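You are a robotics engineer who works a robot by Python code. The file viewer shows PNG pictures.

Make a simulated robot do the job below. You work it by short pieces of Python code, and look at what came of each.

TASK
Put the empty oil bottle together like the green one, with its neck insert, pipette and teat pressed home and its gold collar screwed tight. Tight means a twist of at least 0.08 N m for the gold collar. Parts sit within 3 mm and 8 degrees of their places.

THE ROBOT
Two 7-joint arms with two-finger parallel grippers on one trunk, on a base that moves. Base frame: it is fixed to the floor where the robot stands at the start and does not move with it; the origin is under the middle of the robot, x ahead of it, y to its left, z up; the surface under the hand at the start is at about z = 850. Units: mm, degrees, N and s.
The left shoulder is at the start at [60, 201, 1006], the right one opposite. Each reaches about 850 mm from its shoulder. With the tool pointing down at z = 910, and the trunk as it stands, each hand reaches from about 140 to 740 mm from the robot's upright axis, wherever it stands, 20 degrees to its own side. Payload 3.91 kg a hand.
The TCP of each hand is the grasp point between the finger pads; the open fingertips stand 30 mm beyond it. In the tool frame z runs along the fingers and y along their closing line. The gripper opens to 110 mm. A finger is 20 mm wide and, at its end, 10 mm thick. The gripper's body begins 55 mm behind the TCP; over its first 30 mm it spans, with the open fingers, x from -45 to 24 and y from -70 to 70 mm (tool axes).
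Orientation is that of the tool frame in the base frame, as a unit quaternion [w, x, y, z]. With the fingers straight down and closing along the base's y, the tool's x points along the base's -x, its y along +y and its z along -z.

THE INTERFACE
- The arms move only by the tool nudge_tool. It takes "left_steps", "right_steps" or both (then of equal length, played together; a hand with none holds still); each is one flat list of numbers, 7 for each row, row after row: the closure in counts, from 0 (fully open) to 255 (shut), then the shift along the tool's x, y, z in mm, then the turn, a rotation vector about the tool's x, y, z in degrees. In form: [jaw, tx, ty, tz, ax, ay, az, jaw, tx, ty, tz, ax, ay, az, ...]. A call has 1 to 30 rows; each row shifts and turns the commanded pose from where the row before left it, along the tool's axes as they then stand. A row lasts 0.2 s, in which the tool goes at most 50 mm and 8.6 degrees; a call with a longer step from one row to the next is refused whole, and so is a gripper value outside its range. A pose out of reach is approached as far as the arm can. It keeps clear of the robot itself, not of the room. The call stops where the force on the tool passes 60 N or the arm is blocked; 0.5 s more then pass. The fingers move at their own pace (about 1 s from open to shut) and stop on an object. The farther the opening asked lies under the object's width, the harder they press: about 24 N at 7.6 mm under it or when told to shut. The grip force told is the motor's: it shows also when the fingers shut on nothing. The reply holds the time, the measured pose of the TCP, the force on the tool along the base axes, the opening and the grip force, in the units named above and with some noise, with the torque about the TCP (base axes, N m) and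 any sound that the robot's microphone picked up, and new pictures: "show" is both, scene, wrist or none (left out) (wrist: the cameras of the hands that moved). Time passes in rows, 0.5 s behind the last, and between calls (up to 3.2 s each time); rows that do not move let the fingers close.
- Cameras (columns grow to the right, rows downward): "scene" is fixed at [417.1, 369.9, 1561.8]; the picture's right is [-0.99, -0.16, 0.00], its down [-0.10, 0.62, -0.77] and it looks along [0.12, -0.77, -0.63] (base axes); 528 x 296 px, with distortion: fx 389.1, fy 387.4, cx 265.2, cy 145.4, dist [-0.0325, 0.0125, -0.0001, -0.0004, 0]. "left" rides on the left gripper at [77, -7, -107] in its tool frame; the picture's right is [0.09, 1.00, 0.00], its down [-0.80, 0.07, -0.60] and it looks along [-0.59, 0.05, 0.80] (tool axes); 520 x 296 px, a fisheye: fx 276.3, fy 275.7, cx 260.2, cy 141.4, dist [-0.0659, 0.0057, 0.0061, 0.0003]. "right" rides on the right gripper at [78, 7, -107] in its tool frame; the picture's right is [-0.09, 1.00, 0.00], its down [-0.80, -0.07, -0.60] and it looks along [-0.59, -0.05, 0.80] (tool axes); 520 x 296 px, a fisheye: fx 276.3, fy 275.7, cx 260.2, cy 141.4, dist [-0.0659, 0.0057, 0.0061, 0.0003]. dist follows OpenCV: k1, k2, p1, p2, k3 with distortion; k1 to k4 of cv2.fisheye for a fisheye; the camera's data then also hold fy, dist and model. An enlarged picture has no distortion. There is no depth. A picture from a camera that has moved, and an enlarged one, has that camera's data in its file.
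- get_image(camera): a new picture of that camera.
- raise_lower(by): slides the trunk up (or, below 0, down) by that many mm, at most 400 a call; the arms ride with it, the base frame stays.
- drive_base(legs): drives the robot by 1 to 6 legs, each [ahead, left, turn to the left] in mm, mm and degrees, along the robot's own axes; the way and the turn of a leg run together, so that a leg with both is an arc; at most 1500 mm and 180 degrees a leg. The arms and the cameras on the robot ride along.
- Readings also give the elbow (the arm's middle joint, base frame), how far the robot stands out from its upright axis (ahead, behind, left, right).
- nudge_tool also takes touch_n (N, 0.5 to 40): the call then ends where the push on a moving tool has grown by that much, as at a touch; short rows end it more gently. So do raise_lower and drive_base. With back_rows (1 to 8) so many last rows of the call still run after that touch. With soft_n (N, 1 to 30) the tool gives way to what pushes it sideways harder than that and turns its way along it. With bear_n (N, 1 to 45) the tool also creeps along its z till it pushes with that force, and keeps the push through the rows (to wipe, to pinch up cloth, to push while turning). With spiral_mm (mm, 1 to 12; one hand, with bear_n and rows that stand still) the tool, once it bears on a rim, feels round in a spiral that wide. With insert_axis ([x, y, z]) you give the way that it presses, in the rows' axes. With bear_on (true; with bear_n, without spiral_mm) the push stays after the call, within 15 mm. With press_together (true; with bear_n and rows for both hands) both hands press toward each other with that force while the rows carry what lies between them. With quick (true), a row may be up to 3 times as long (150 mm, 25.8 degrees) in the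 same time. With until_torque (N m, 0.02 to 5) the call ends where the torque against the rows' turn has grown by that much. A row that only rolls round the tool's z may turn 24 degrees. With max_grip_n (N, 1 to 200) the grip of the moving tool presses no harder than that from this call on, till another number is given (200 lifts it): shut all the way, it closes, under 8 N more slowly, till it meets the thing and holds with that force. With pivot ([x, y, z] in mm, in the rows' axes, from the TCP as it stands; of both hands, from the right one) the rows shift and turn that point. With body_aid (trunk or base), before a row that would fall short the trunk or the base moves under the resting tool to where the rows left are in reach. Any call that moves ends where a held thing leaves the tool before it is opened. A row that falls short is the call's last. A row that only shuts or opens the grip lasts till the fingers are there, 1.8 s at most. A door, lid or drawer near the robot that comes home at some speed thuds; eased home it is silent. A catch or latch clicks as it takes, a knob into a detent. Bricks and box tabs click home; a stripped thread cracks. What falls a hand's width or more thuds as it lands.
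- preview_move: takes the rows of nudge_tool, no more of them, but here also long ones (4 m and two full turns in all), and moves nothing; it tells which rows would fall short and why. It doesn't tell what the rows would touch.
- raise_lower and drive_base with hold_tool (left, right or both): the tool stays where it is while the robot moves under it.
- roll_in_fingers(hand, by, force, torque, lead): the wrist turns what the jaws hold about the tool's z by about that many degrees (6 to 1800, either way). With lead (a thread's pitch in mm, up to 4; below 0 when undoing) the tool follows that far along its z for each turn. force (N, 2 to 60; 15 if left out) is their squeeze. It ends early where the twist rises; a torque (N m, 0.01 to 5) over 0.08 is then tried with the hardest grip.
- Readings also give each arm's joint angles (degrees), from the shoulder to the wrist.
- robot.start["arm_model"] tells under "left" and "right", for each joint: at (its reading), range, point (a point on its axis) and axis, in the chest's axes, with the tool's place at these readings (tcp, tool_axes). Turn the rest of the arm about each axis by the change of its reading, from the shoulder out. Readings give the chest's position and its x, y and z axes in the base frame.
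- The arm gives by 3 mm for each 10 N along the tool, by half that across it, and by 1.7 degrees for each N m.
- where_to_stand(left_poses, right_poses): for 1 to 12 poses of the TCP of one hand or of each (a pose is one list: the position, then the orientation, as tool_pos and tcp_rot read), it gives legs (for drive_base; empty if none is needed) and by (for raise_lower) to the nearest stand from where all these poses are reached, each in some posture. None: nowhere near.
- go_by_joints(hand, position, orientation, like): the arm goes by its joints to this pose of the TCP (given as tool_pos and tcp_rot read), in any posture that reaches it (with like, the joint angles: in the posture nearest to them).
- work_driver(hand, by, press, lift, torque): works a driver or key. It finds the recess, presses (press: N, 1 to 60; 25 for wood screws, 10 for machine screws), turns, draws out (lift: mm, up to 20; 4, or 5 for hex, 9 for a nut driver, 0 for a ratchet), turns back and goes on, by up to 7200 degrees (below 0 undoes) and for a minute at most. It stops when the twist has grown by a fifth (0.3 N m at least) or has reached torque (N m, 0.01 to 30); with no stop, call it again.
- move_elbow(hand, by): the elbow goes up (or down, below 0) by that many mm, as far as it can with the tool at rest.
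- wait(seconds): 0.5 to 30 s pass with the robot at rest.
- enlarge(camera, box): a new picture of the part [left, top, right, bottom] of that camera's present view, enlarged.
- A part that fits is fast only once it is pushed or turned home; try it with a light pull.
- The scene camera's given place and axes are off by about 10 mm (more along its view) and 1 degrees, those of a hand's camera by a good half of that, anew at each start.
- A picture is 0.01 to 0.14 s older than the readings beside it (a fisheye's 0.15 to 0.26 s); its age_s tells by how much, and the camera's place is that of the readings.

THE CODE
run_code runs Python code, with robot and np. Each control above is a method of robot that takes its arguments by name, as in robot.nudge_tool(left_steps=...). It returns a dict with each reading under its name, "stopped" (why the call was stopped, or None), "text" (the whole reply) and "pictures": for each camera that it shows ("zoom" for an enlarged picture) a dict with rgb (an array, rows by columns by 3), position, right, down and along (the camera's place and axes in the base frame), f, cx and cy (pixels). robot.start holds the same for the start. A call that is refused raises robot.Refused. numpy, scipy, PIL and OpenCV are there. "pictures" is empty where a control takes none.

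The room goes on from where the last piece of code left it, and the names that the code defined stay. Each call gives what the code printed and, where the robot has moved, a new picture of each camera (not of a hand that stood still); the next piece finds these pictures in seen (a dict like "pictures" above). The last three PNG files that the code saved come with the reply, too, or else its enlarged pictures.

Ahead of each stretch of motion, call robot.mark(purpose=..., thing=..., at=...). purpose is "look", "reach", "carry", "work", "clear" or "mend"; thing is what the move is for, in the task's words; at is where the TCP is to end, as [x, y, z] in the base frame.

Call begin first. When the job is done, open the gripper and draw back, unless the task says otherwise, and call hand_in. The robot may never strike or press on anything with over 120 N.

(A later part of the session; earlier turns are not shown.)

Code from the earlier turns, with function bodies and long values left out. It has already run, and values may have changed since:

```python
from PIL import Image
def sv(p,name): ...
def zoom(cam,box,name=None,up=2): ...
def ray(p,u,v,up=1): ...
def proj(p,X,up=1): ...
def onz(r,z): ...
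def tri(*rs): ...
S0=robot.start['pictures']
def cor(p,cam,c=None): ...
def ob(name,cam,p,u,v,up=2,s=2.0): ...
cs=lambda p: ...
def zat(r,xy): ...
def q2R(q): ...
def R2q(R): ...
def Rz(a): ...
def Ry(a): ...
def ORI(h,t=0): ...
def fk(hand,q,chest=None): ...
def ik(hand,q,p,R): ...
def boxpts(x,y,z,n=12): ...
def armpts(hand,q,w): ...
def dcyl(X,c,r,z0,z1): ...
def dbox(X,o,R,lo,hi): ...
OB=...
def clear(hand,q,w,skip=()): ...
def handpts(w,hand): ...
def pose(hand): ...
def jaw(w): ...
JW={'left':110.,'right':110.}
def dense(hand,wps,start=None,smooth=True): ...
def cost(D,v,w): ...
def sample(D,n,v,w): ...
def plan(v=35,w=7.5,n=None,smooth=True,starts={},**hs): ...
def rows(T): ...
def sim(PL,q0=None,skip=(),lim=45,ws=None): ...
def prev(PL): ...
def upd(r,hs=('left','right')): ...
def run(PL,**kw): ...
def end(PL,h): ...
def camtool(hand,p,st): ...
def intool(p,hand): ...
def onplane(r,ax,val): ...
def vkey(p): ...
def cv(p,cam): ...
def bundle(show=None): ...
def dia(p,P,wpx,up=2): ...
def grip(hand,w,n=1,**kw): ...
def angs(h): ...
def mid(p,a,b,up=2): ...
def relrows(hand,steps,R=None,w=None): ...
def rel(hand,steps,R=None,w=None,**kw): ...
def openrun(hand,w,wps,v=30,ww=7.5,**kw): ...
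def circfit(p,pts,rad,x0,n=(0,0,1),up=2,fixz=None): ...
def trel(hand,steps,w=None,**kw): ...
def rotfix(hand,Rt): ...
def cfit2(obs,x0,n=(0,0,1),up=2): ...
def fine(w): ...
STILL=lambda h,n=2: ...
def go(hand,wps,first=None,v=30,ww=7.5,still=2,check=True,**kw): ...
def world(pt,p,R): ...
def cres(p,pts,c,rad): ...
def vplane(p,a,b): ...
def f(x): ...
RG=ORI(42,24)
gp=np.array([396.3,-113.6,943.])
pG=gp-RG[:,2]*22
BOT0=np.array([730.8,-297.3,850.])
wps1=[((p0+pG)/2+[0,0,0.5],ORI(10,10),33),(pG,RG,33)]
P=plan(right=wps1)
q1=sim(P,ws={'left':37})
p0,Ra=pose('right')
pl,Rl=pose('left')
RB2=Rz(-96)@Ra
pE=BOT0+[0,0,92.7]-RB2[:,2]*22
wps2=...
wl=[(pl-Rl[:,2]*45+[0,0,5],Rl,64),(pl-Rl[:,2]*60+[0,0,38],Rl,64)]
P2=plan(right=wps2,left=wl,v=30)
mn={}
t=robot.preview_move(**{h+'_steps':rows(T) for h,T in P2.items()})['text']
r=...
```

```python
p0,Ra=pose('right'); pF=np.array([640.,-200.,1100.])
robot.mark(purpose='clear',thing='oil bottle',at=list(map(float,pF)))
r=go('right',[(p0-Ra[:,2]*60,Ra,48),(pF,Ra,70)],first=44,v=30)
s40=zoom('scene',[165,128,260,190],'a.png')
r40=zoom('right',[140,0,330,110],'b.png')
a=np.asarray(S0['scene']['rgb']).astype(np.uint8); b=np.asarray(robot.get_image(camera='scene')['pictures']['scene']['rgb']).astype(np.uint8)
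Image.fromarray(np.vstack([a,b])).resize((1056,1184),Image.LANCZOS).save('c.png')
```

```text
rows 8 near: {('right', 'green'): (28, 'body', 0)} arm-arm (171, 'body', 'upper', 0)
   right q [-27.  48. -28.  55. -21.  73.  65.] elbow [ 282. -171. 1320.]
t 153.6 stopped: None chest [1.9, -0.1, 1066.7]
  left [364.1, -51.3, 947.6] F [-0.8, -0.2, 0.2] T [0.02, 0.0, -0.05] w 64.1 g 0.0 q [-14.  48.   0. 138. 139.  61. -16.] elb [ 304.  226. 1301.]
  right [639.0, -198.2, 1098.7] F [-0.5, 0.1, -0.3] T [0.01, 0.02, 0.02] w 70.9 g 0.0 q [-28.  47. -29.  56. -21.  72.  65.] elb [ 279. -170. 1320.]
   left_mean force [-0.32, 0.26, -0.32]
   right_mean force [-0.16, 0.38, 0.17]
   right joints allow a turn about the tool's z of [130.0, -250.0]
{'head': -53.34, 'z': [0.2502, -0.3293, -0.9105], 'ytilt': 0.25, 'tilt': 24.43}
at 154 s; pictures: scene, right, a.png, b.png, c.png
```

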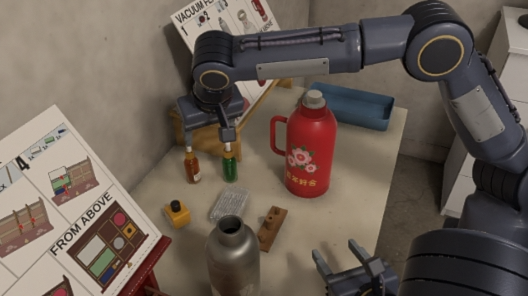

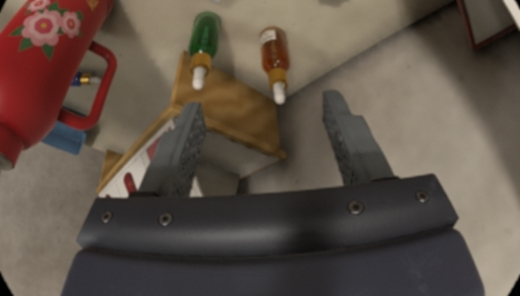

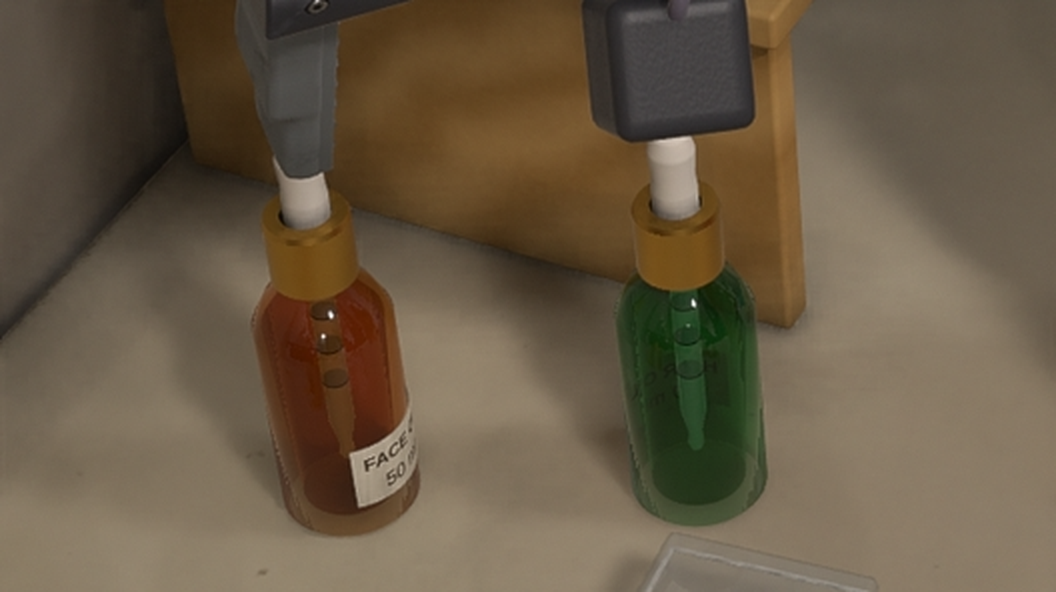

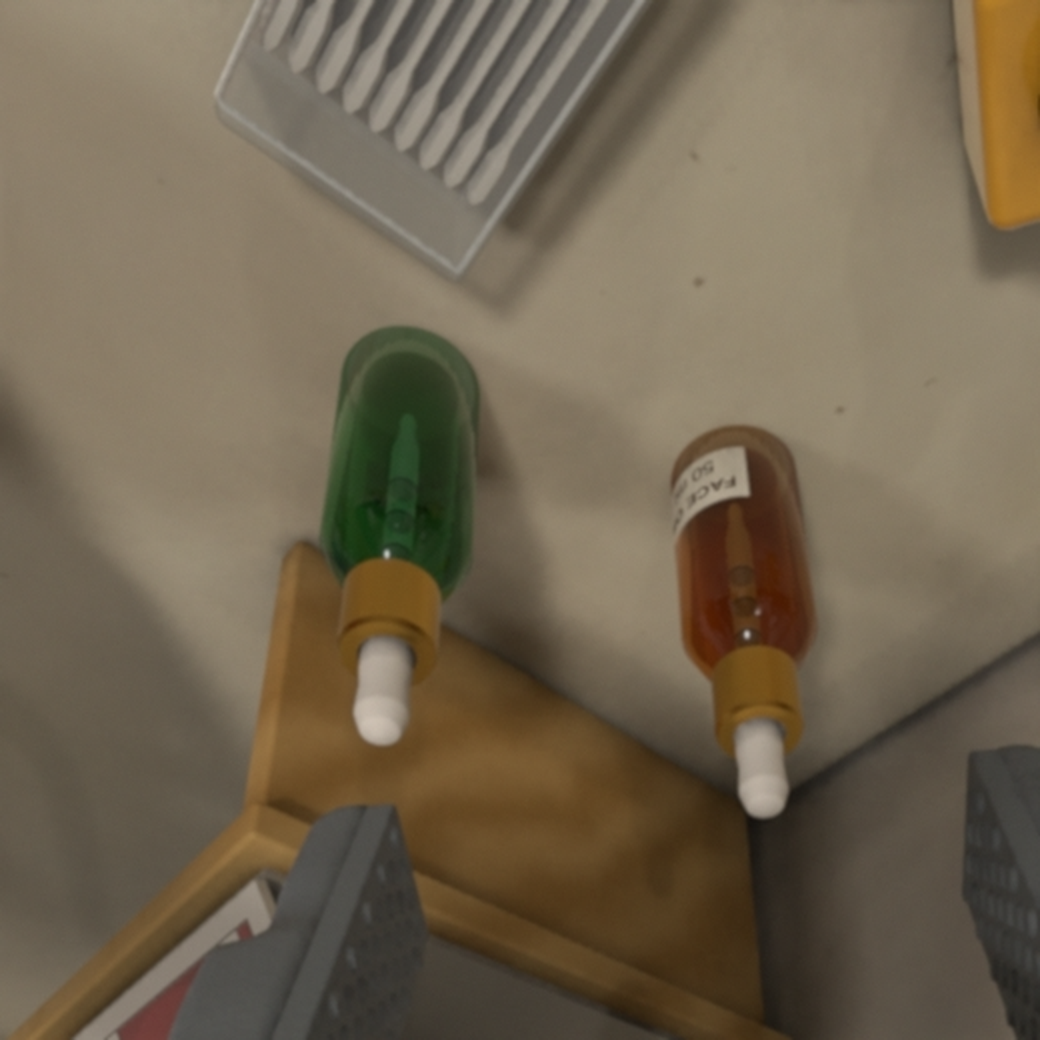

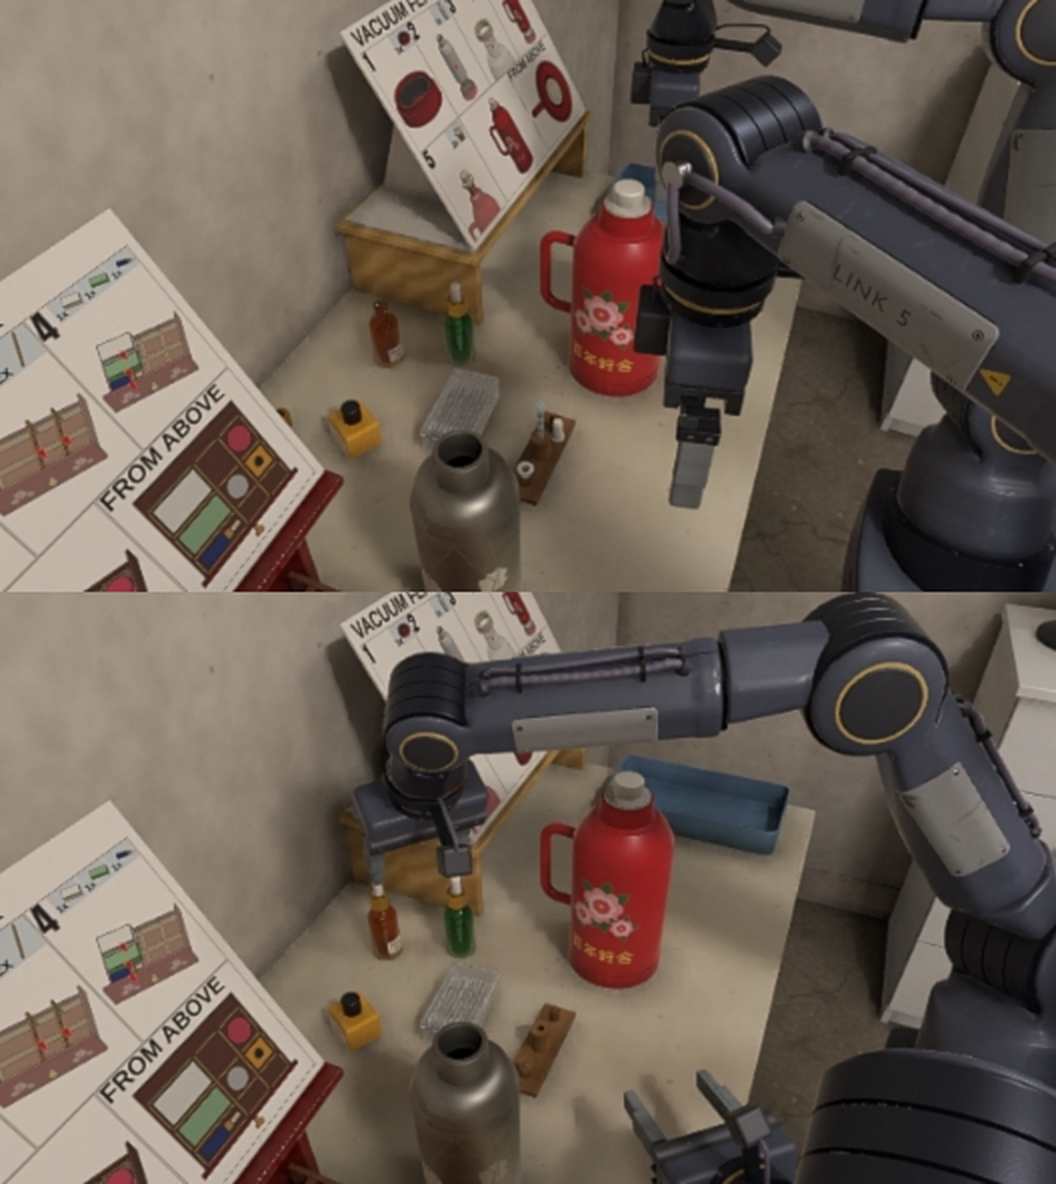

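```python
Sc=cs(s40)
for nm,base,col,colb,mark in (('amber',[(284,487),(421,478),(355,534)],(305,211),(318,300),(335,378)),('green',[(634,475),(767,472),(700,526)],(675,203),(680,290),(689,368))):
    b=circfit(Sc,base,18.4,[700,-300,850],fixz=851.5)[0]
    print(nm,b,'collar top',zat(ray(Sc,*col,2),b),'lowest mark',zat(ray(Sc,*mark,2),b))
```

```text
amber [ 732.   -296.18   18.53] collar top [ 732.13 -296.12  949.48] lowest mark [ 731.76 -296.29  891.44]
green [ 639.5  -315.01   18.2 ] collar top [ 639.87 -314.9   949.6 ] lowest mark [ 639.94 -314.88  892.4 ]
at 154 s; pictures: none, as the robot has not moved
```

Request:
hand_in()

```text
Handed in.
```

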